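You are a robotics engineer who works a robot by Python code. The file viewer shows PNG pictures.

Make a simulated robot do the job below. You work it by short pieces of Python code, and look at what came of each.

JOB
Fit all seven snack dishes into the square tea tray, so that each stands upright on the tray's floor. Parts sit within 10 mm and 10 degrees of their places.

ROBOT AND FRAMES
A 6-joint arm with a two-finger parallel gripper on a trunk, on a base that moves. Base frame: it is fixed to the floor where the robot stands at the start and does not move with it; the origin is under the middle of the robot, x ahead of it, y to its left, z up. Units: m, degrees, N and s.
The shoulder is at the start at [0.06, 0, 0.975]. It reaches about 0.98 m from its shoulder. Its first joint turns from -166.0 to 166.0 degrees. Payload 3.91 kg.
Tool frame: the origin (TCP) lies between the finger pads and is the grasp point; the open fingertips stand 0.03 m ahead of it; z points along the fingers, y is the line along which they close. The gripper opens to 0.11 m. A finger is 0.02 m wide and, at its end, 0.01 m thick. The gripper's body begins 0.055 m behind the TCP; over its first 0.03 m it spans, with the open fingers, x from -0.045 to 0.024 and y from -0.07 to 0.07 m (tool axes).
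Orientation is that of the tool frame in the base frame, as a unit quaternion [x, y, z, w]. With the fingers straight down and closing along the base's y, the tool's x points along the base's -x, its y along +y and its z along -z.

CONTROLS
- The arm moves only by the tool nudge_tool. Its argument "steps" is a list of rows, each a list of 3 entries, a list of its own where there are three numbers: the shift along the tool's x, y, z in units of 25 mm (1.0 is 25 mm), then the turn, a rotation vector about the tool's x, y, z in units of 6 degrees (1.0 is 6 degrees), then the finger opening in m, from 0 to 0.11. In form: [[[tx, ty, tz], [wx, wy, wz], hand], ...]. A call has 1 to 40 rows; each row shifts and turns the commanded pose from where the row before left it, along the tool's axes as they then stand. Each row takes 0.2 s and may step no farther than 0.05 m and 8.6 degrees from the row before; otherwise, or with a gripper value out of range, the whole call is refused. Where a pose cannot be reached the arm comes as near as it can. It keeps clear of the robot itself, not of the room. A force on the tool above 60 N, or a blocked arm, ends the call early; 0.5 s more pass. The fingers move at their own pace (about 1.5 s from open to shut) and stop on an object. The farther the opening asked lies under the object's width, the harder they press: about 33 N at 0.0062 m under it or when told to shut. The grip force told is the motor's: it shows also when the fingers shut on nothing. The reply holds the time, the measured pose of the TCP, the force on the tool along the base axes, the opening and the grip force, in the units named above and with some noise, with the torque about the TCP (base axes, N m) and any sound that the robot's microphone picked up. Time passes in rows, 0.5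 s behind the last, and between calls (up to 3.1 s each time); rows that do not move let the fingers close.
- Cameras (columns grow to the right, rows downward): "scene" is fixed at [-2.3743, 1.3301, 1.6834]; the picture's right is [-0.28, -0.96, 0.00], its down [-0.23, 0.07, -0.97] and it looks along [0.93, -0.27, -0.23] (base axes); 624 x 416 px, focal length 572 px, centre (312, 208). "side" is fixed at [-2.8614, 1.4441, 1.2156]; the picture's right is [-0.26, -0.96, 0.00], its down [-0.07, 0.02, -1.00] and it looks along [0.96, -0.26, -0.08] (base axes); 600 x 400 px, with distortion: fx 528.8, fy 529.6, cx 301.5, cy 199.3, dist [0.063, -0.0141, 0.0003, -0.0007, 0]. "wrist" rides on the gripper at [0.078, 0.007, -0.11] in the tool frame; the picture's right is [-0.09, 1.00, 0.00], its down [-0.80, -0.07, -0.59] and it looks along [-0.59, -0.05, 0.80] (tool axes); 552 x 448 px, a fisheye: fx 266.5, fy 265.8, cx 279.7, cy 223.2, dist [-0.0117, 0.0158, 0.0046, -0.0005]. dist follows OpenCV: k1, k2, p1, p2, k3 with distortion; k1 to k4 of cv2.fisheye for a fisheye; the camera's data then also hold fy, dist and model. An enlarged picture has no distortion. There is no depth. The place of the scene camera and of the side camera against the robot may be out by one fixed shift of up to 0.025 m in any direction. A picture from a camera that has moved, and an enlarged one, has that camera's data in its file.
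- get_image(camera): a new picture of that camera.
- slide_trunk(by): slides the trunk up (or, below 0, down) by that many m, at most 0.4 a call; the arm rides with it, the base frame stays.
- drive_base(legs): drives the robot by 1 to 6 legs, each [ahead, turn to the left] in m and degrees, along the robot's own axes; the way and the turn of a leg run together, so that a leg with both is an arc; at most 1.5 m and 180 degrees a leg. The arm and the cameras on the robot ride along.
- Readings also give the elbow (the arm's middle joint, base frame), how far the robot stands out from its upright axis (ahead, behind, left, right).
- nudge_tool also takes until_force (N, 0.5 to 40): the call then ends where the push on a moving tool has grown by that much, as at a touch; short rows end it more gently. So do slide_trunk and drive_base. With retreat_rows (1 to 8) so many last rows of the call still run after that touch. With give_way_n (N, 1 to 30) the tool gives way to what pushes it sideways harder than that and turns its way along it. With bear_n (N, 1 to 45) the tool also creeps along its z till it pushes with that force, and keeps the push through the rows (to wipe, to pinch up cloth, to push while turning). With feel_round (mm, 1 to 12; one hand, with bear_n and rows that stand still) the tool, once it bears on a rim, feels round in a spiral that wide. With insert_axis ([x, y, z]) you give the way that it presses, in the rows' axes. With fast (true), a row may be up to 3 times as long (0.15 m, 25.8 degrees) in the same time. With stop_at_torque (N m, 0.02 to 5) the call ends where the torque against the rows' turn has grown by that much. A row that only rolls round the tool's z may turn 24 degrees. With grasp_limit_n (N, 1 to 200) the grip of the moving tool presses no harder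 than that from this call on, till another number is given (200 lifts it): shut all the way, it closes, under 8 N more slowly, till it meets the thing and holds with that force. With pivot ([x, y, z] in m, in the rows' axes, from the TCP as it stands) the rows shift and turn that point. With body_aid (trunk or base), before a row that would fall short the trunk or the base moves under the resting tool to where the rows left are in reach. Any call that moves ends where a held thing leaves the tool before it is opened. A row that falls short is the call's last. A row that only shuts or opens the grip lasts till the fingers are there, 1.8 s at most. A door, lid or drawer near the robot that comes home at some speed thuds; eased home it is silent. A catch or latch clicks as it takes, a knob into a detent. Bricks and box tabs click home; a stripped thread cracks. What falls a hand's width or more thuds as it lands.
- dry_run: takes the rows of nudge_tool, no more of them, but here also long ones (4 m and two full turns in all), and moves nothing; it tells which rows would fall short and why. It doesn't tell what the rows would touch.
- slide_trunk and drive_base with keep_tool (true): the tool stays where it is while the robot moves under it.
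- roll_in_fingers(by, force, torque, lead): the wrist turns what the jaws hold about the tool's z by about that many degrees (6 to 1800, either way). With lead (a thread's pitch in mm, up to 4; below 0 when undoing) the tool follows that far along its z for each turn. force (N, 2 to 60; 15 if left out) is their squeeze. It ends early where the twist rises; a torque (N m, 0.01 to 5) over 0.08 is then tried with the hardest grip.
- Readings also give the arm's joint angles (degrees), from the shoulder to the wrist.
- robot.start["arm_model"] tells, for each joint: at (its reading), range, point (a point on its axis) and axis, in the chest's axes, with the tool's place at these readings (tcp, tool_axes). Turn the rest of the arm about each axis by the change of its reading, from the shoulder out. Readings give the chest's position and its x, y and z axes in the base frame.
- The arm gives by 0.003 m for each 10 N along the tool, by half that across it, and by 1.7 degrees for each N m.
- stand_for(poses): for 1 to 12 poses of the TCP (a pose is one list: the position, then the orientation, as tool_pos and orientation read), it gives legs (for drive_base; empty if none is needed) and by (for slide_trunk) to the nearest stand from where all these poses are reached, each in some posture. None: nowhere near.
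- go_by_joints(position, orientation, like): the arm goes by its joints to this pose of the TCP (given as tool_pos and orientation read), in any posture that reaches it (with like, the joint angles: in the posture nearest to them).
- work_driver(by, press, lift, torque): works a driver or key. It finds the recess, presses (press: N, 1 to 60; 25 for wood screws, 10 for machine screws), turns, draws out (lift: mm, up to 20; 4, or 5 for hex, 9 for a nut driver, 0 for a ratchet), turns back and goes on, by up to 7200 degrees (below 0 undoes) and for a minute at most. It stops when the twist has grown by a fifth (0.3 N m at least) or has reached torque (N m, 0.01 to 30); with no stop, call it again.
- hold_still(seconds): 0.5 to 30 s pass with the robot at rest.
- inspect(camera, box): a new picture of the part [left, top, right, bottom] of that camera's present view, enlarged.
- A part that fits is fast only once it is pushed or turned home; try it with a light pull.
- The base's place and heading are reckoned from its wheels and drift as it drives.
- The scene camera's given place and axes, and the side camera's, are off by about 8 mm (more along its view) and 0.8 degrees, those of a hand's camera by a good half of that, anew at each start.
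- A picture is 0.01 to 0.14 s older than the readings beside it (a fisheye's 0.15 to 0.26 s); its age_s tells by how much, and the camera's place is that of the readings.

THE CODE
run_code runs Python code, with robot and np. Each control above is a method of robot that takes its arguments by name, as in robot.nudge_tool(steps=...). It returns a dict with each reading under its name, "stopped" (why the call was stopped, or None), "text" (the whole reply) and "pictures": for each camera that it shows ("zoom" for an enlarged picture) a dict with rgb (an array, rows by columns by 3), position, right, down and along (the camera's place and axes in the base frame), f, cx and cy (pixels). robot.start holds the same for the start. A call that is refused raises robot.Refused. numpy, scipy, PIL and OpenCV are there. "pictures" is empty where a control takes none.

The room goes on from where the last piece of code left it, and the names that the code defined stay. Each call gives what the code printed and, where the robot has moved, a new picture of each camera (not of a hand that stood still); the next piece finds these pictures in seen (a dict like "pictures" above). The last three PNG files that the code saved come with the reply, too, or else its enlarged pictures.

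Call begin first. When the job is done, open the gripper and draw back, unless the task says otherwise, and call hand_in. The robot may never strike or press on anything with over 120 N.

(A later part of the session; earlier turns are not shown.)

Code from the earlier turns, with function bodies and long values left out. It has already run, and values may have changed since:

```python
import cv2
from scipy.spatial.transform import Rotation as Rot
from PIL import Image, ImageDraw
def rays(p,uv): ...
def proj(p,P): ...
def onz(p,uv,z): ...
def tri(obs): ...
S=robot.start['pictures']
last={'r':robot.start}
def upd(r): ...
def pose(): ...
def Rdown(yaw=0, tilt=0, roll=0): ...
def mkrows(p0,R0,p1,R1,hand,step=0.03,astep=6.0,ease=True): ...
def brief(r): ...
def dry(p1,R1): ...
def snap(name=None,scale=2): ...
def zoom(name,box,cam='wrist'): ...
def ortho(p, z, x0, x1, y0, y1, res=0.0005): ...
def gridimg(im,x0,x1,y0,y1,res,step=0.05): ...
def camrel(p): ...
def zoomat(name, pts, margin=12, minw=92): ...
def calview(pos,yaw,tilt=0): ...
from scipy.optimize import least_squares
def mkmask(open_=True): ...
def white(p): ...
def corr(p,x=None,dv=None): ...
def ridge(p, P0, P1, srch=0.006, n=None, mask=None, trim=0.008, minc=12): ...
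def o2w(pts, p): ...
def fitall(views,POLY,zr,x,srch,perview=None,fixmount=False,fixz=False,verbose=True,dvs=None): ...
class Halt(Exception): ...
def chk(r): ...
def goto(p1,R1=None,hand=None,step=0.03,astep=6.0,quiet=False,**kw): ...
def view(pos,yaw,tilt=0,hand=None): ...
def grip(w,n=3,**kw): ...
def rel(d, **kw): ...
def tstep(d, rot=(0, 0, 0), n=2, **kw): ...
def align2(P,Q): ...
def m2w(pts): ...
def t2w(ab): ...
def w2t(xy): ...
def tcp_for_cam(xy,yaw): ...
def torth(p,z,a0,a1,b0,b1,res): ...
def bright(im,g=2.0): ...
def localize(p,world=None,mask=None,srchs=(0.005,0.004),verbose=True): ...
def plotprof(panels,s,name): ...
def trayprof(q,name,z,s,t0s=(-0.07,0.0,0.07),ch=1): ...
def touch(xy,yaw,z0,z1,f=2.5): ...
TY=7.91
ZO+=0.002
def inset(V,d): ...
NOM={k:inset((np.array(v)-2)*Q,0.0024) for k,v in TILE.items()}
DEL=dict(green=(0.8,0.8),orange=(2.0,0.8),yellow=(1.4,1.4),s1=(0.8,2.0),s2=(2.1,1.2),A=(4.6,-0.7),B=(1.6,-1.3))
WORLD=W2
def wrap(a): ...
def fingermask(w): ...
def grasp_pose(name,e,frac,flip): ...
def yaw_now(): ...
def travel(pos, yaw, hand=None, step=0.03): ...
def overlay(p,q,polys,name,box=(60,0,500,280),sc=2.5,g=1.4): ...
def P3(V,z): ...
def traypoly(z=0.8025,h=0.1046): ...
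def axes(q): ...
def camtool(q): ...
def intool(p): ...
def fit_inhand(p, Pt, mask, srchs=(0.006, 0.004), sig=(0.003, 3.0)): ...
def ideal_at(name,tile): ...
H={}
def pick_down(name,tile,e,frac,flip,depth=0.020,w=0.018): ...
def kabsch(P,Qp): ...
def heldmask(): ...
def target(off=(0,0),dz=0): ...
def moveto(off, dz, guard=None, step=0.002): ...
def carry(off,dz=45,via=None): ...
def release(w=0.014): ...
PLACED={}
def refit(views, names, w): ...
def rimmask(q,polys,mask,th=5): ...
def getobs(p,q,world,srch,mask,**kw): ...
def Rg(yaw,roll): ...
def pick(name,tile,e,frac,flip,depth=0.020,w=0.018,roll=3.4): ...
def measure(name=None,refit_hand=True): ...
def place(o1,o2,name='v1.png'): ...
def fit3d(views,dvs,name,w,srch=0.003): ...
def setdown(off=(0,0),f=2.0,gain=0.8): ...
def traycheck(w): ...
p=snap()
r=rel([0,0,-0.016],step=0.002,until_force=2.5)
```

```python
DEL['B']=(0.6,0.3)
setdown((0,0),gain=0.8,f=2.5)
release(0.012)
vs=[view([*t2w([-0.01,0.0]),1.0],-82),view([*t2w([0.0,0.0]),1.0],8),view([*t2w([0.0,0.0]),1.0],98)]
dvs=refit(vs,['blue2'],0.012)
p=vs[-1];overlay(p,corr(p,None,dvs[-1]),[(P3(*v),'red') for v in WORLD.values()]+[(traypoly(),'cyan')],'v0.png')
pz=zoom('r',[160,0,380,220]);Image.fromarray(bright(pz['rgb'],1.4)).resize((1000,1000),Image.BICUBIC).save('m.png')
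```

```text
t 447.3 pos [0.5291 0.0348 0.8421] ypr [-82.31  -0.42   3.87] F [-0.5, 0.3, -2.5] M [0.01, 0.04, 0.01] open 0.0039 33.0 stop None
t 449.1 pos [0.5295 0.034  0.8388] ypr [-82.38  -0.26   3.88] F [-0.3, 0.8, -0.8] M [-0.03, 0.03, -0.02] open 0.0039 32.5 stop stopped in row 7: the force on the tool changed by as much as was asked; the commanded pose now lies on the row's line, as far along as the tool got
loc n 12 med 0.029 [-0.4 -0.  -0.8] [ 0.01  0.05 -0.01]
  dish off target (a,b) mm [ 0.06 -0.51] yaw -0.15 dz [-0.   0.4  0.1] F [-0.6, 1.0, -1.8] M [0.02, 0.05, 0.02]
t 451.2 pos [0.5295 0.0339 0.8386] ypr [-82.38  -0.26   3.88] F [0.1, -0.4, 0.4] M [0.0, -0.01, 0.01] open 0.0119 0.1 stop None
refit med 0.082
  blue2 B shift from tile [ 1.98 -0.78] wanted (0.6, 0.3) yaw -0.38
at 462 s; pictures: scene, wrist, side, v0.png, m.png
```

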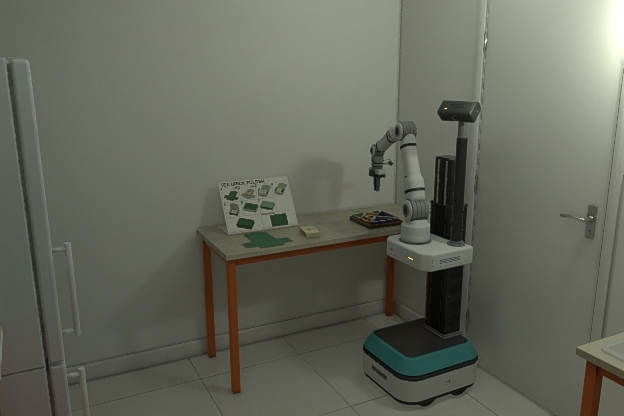

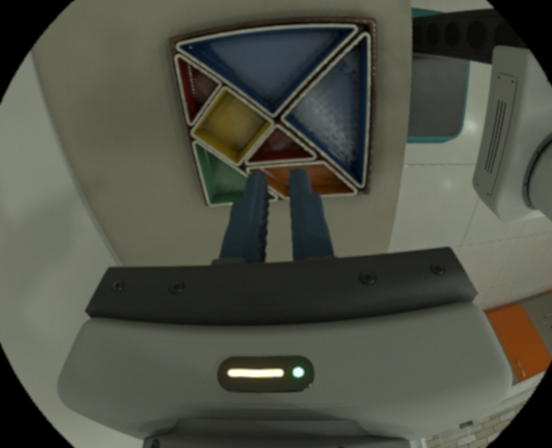

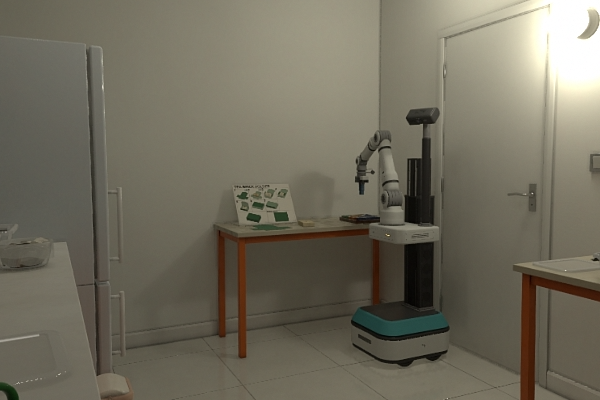

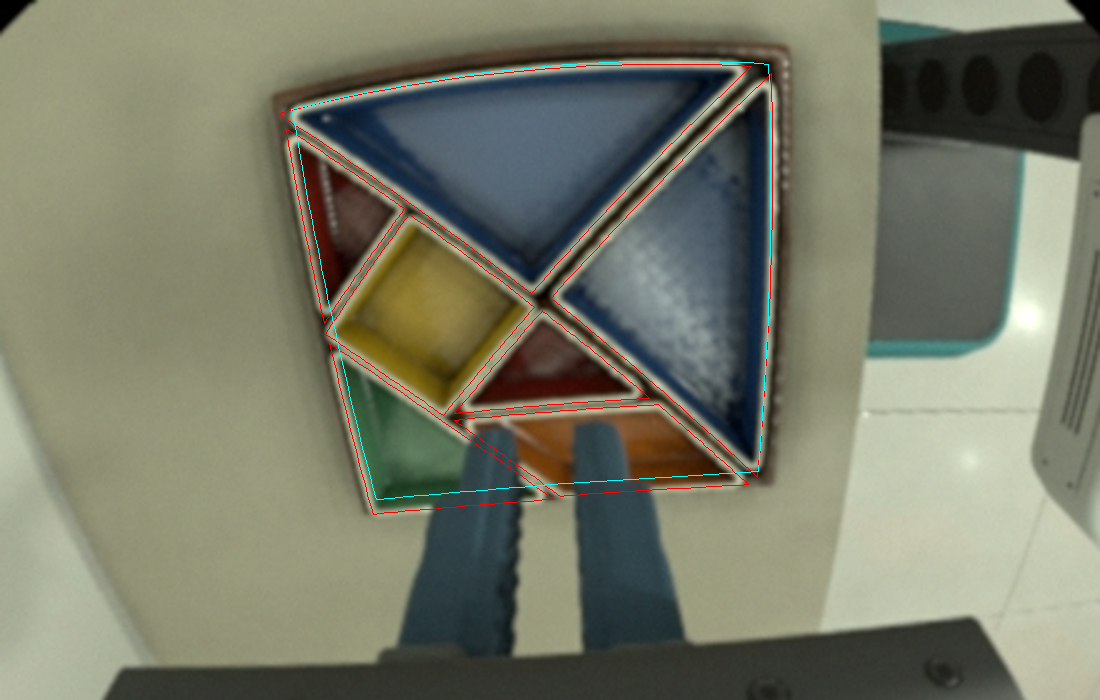

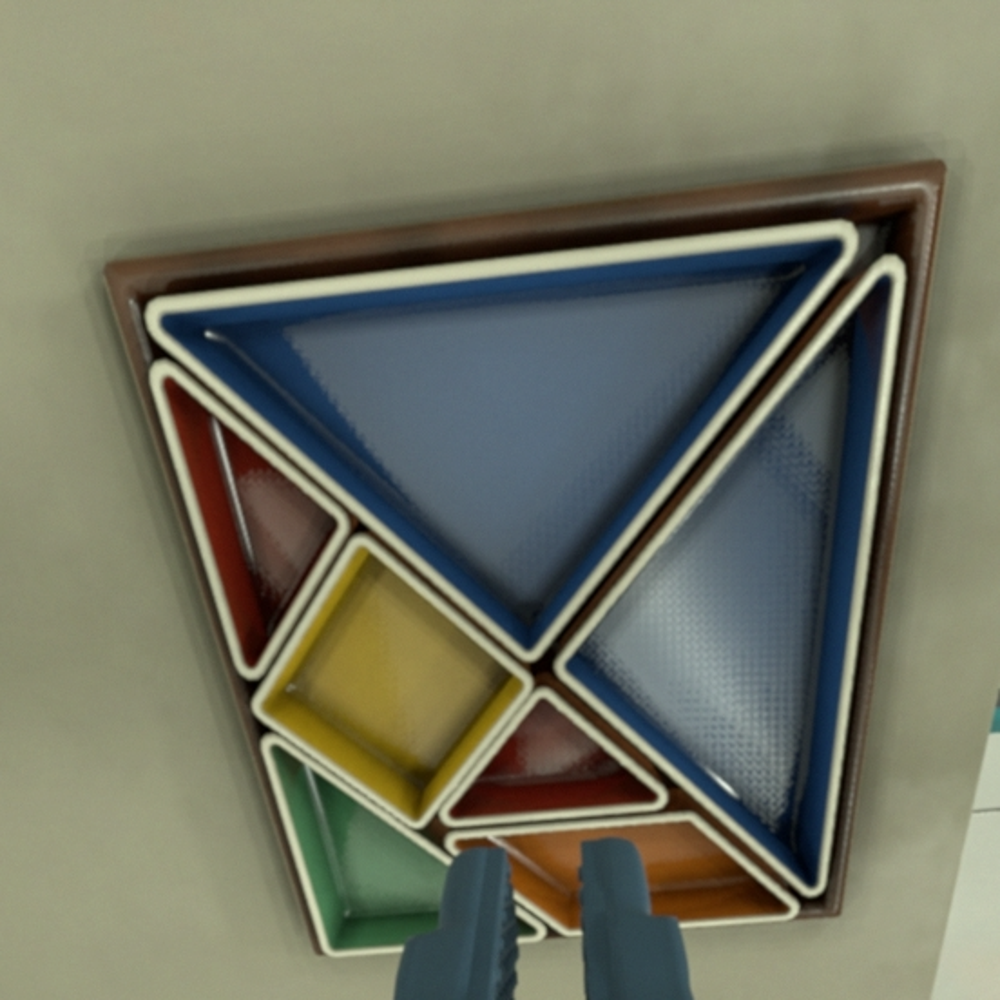

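```python
def zmask(p,pz,w):
    m=fingermask(w);u,v=np.meshgrid(np.arange(552),np.arange(552))
    d=rays(pz,np.c_[u.ravel(),v.ravel()]);uv=proj(p,p['position']+d).astype(np.float32)
    return cv2.remap(m,uv[:,0].reshape(552,552),uv[:,1].reshape(552,552),cv2.INTER_NEAREST)
def final_survey():
    ZV=[]
    for name,ab,yaw in [('F',(0.075,-0.07),TY+90),('N',(-0.075,-0.07),TY+90),('R',(-0.07,-0.075),TY),('L',(-0.07,0.075),TY),('X',(0.0,0.07),TY-90)]:
        xy=tcp_for_cam(t2w(ab),yaw)
        p=view([xy[0],xy[1],1.0],yaw,hand=0.11);upd(robot.hold_still(seconds=0.5));p=snap()
        uv=proj(p,traypoly(0.81,0.118));lo=uv.min(0);hi=uv.max(0);c=(lo+hi)/2
        pz=zoom('Q'+name,[c[0]-105,max(0,c[1]-105),c[0]+105,max(0,c[1]-105)+210]);pz['mask']=zmask(p,pz,0.11);white(pz);ZV.append((name,pz))
    names=list(PLACED);P0={k:P3(*WORLD[k]) for k in names};x=np.zeros(6*len(names)+6*len(ZV))
    def T(k,x):
        d=x[names.index(k)*6:][:6];c=P0[k].mean(0);return Rot.from_rotvec(d[3:]).apply(P0[k]-c)+c+d[:3]
    for s_ in (0.0030,0.0026):
        D=x[6*len(names):].reshape(-1,6);obs=[]
        for vi,(nm,pz) in enumerate(ZV):
            q=corr(pz,None,D[vi]);cam=dict(pz);cam['right'],cam['down'],cam['along']=np.eye(3)
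            for k in names:
                P=T(k,x)
                for e in range(len(P)):
                    uv=ridge(q,P[e],P[(e+1)%len(P)],s_,mask=pz['mask'],trim=0.01,minc=25)
                    if len(uv)>=3:obs.append((vi,k,e,rays(cam,uv)))
        def res(x):
            D=x[6*len(names):].reshape(-1,6);Qs=[corr(pz,None,D[i]) for i,(n_,pz) in enumerate(ZV)];PP={k:T(k,x) for k in names};R=[]
            for vi,k,e,dc in obs:
                q=Qs[vi];P=PP[k];n=np.cross(P[e]-q['position'],P[(e+1)%len(P)]-q['position']);R.append(dc@axes(q)@n/np.linalg.norm(n)*266)
            R.append((D/np.array([0.001]*3+[np.radians(0.12)]*3)).ravel()*0.5);R.append(x[:6*len(names)]*10)
            return np.concatenate(R)
        so=least_squares(res,x,loss='soft_l1',f_scale=0.3,x_scale=0.001,max_nfev=12);x=so.x
    print('n',len(so.fun),'med',np.median(np.abs(so.fun)))
    for k in names:
        P=T(k,x);t=PLACED[k];V=w2t(P[:,:2]);th,_,_=align2(NOM[t],V);WORLD[k]=(P[:,:2],ZO)
        print(k,'shift',((V.mean(0)-NOM[t].mean(0))*1000).round(1),'yaw',np.degrees(th).round(1),'rim dz',((P[:,2]-ZO)*1000).round(1),'pts',sum(len(o[3]) for o in obs if o[1]==k))
    D=x[6*len(names):].reshape(-1,6)
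    q=corr(ZV[-1][1],None,D[-1])
    im=Image.fromarray(bright(torth(q,ZO,-0.13,0.13,-0.13,0.13,0.00026),1.4));im.save('m.png')
    s2=np.arange(0.100,0.125,0.0001)
    plotprof([(nm,trayprof(corr(pz,None,D[i]),nm,0.802,s2,t0s=(-0.05,0,0.05))) for i,(nm,pz) in enumerate(ZV[:4])],s2*1000,'pl.png')
final_survey()
```

```text
n 2190 med 0.0315923073662833
green shift [1.1 3.1] yaw 0.2 rim dz [-1.8 -1.7 -1.9] pts 278
orange shift [2.4 1.5] yaw -0.0 rim dz [-1.7 -1.4 -1.7 -2. ] pts 294
red2 shift [1.7 2.8] yaw -0.0 rim dz [-1.9 -2.  -1.2] pts 190
yellow shift [2.6 3.2] yaw 0.0 rim dz [-1.3 -1.6 -2.  -1.7] pts 239
red1 shift [2.8 1.4] yaw 0.1 rim dz [-2.  -1.8 -1.2] pts 205
blue1 shift [ 5.7 -1. ] yaw -0.2 rim dz [-1.6 -1.6 -1.7] pts 447
blue2 shift [ 0.9 -1. ] yaw -0.2 rim dz [-1.4 -1.4 -1.9] pts 465
at 478 s; pictures: scene, wrist, side, m.png, pl.png
```

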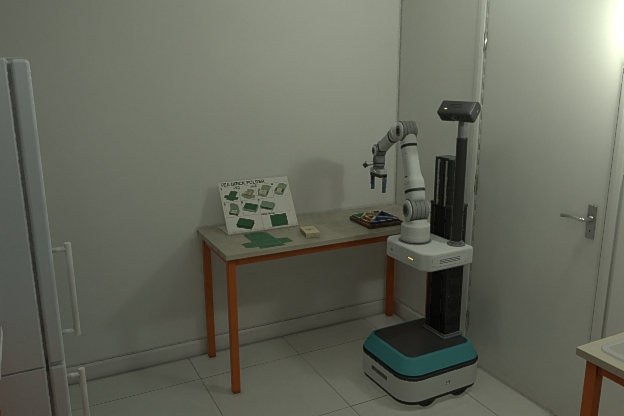

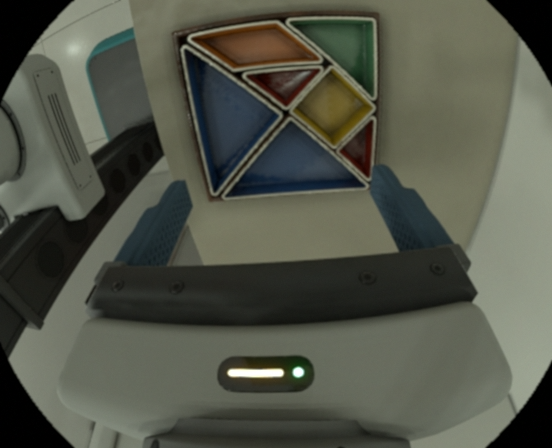

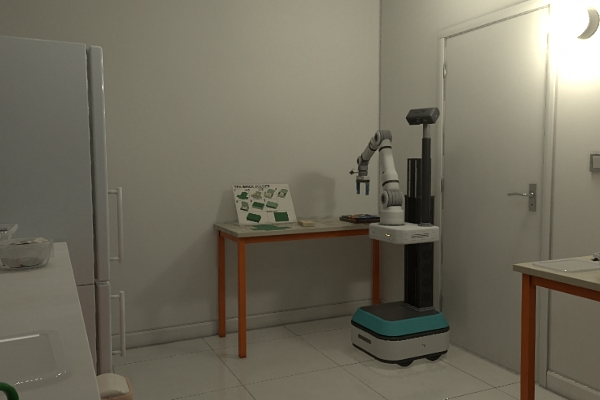

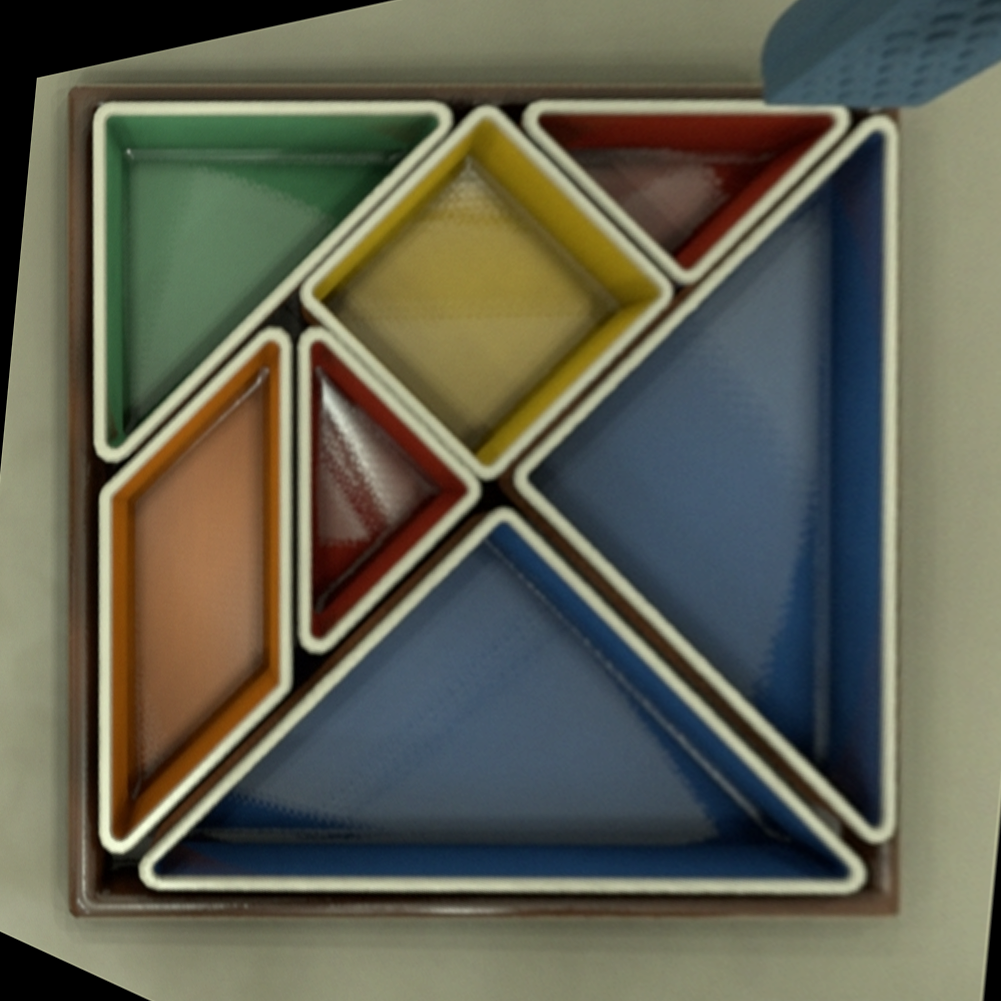

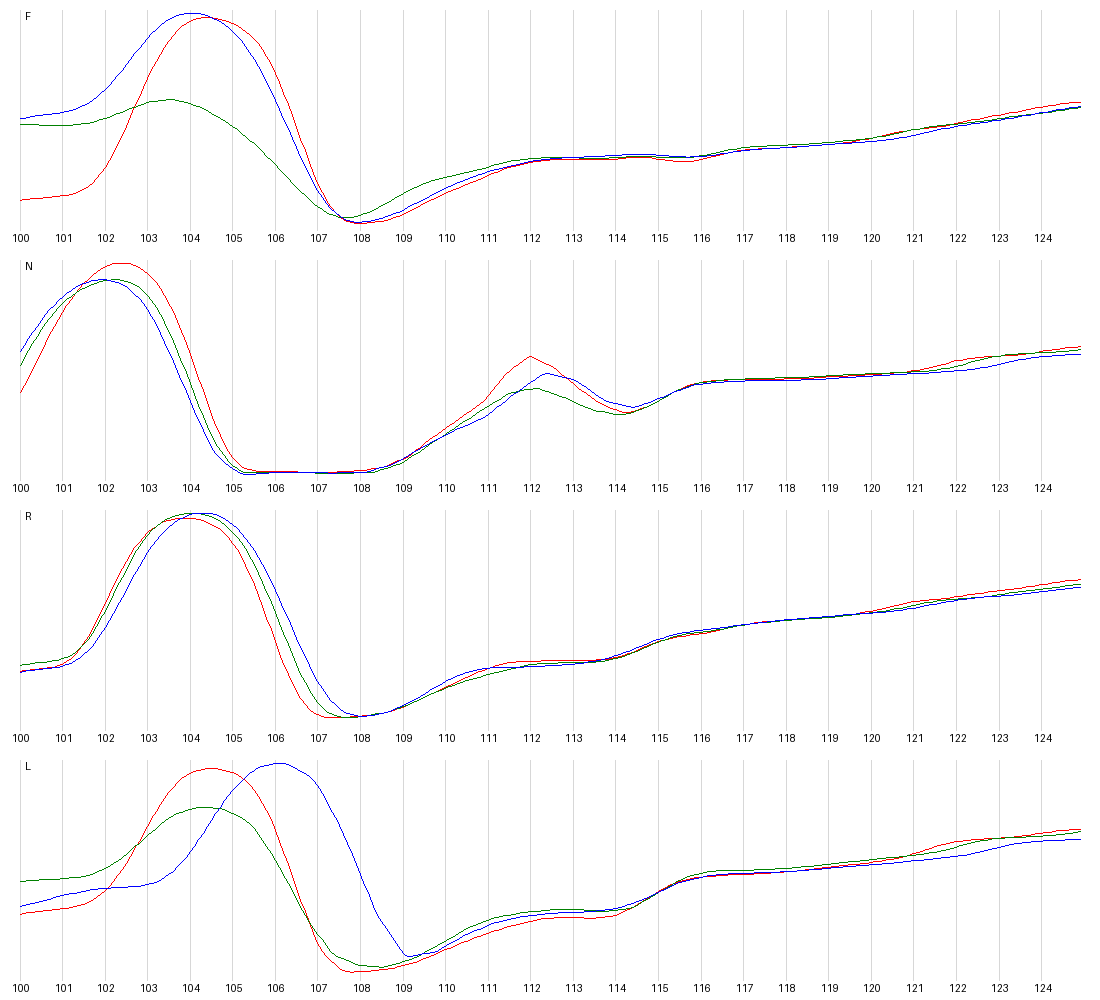

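```python
travel([0.56,0.12,1.10],0,hand=0.11)
upd(robot.hold_still(seconds=2))
pz=zoom('end',[190,160,420,260],'scene')
now=robot.get_image(camera='scene')['pictures']['scene']['rgb']
a=Image.fromarray(S['scene']['rgb']).crop((190,165,420,265)).resize((1035,450),Image.BICUBIC)
b=Image.fromarray(now).crop((190,165,420,265)).resize((1035,450),Image.BICUBIC)
Image.fromarray(bright(np.vstack([np.array(a),np.array(b)]),1.4)).save('m.png')
brief(last['r'])
```

```text
t 481.3 pos [0.5594 0.1192 1.1   ] ypr [-0.11 -0.23  0.  ] F [0.0, 0.4, 0.5] M [-0.02, 0.02, -0.02] open 0.1096 0.0 stop None
t 483.3 pos [0.5596 0.1191 1.0997] ypr [-0.23 -0.11  0.  ] F [-0.1, 0.2, -0.1] M [-0.06, 0.01, -0.02] open 0.1096 0.0 stop None
at 483 s; pictures: scene, wrist, side, m.png
```

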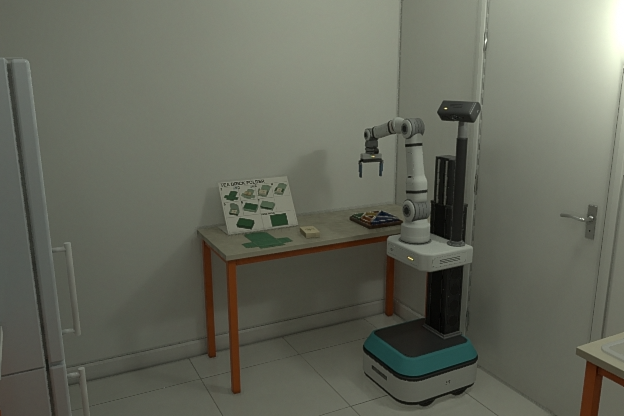

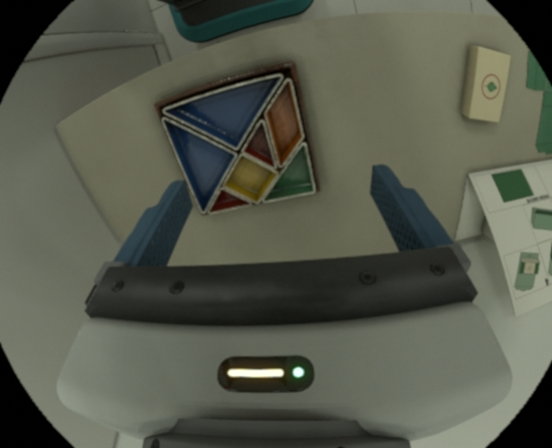

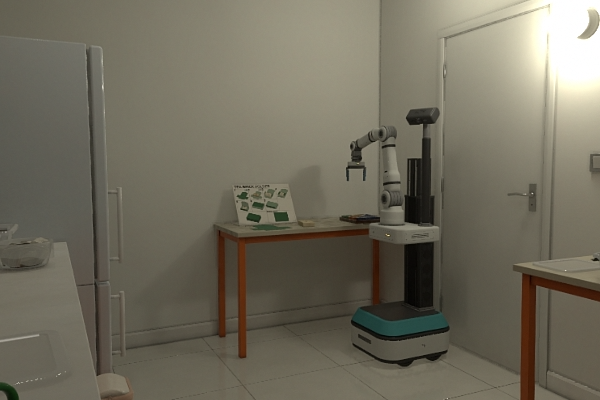

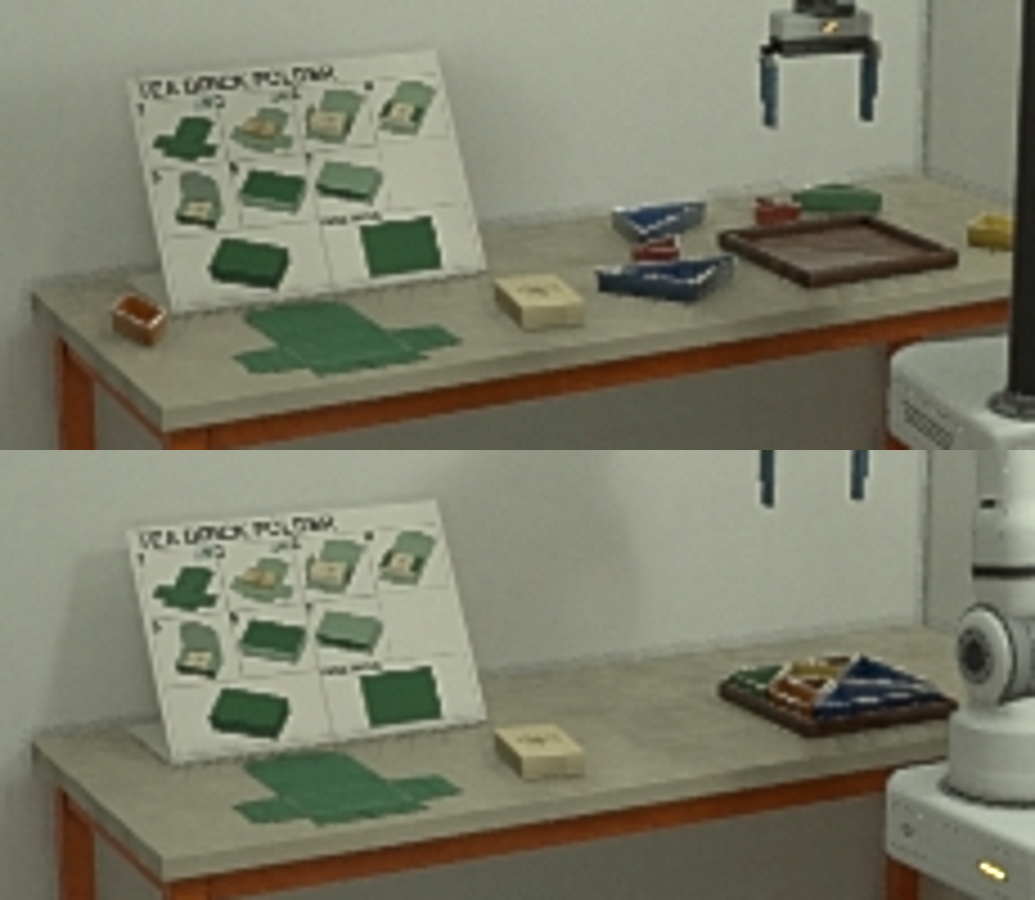

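Request:
hand_in()

```text
Handed in.
```

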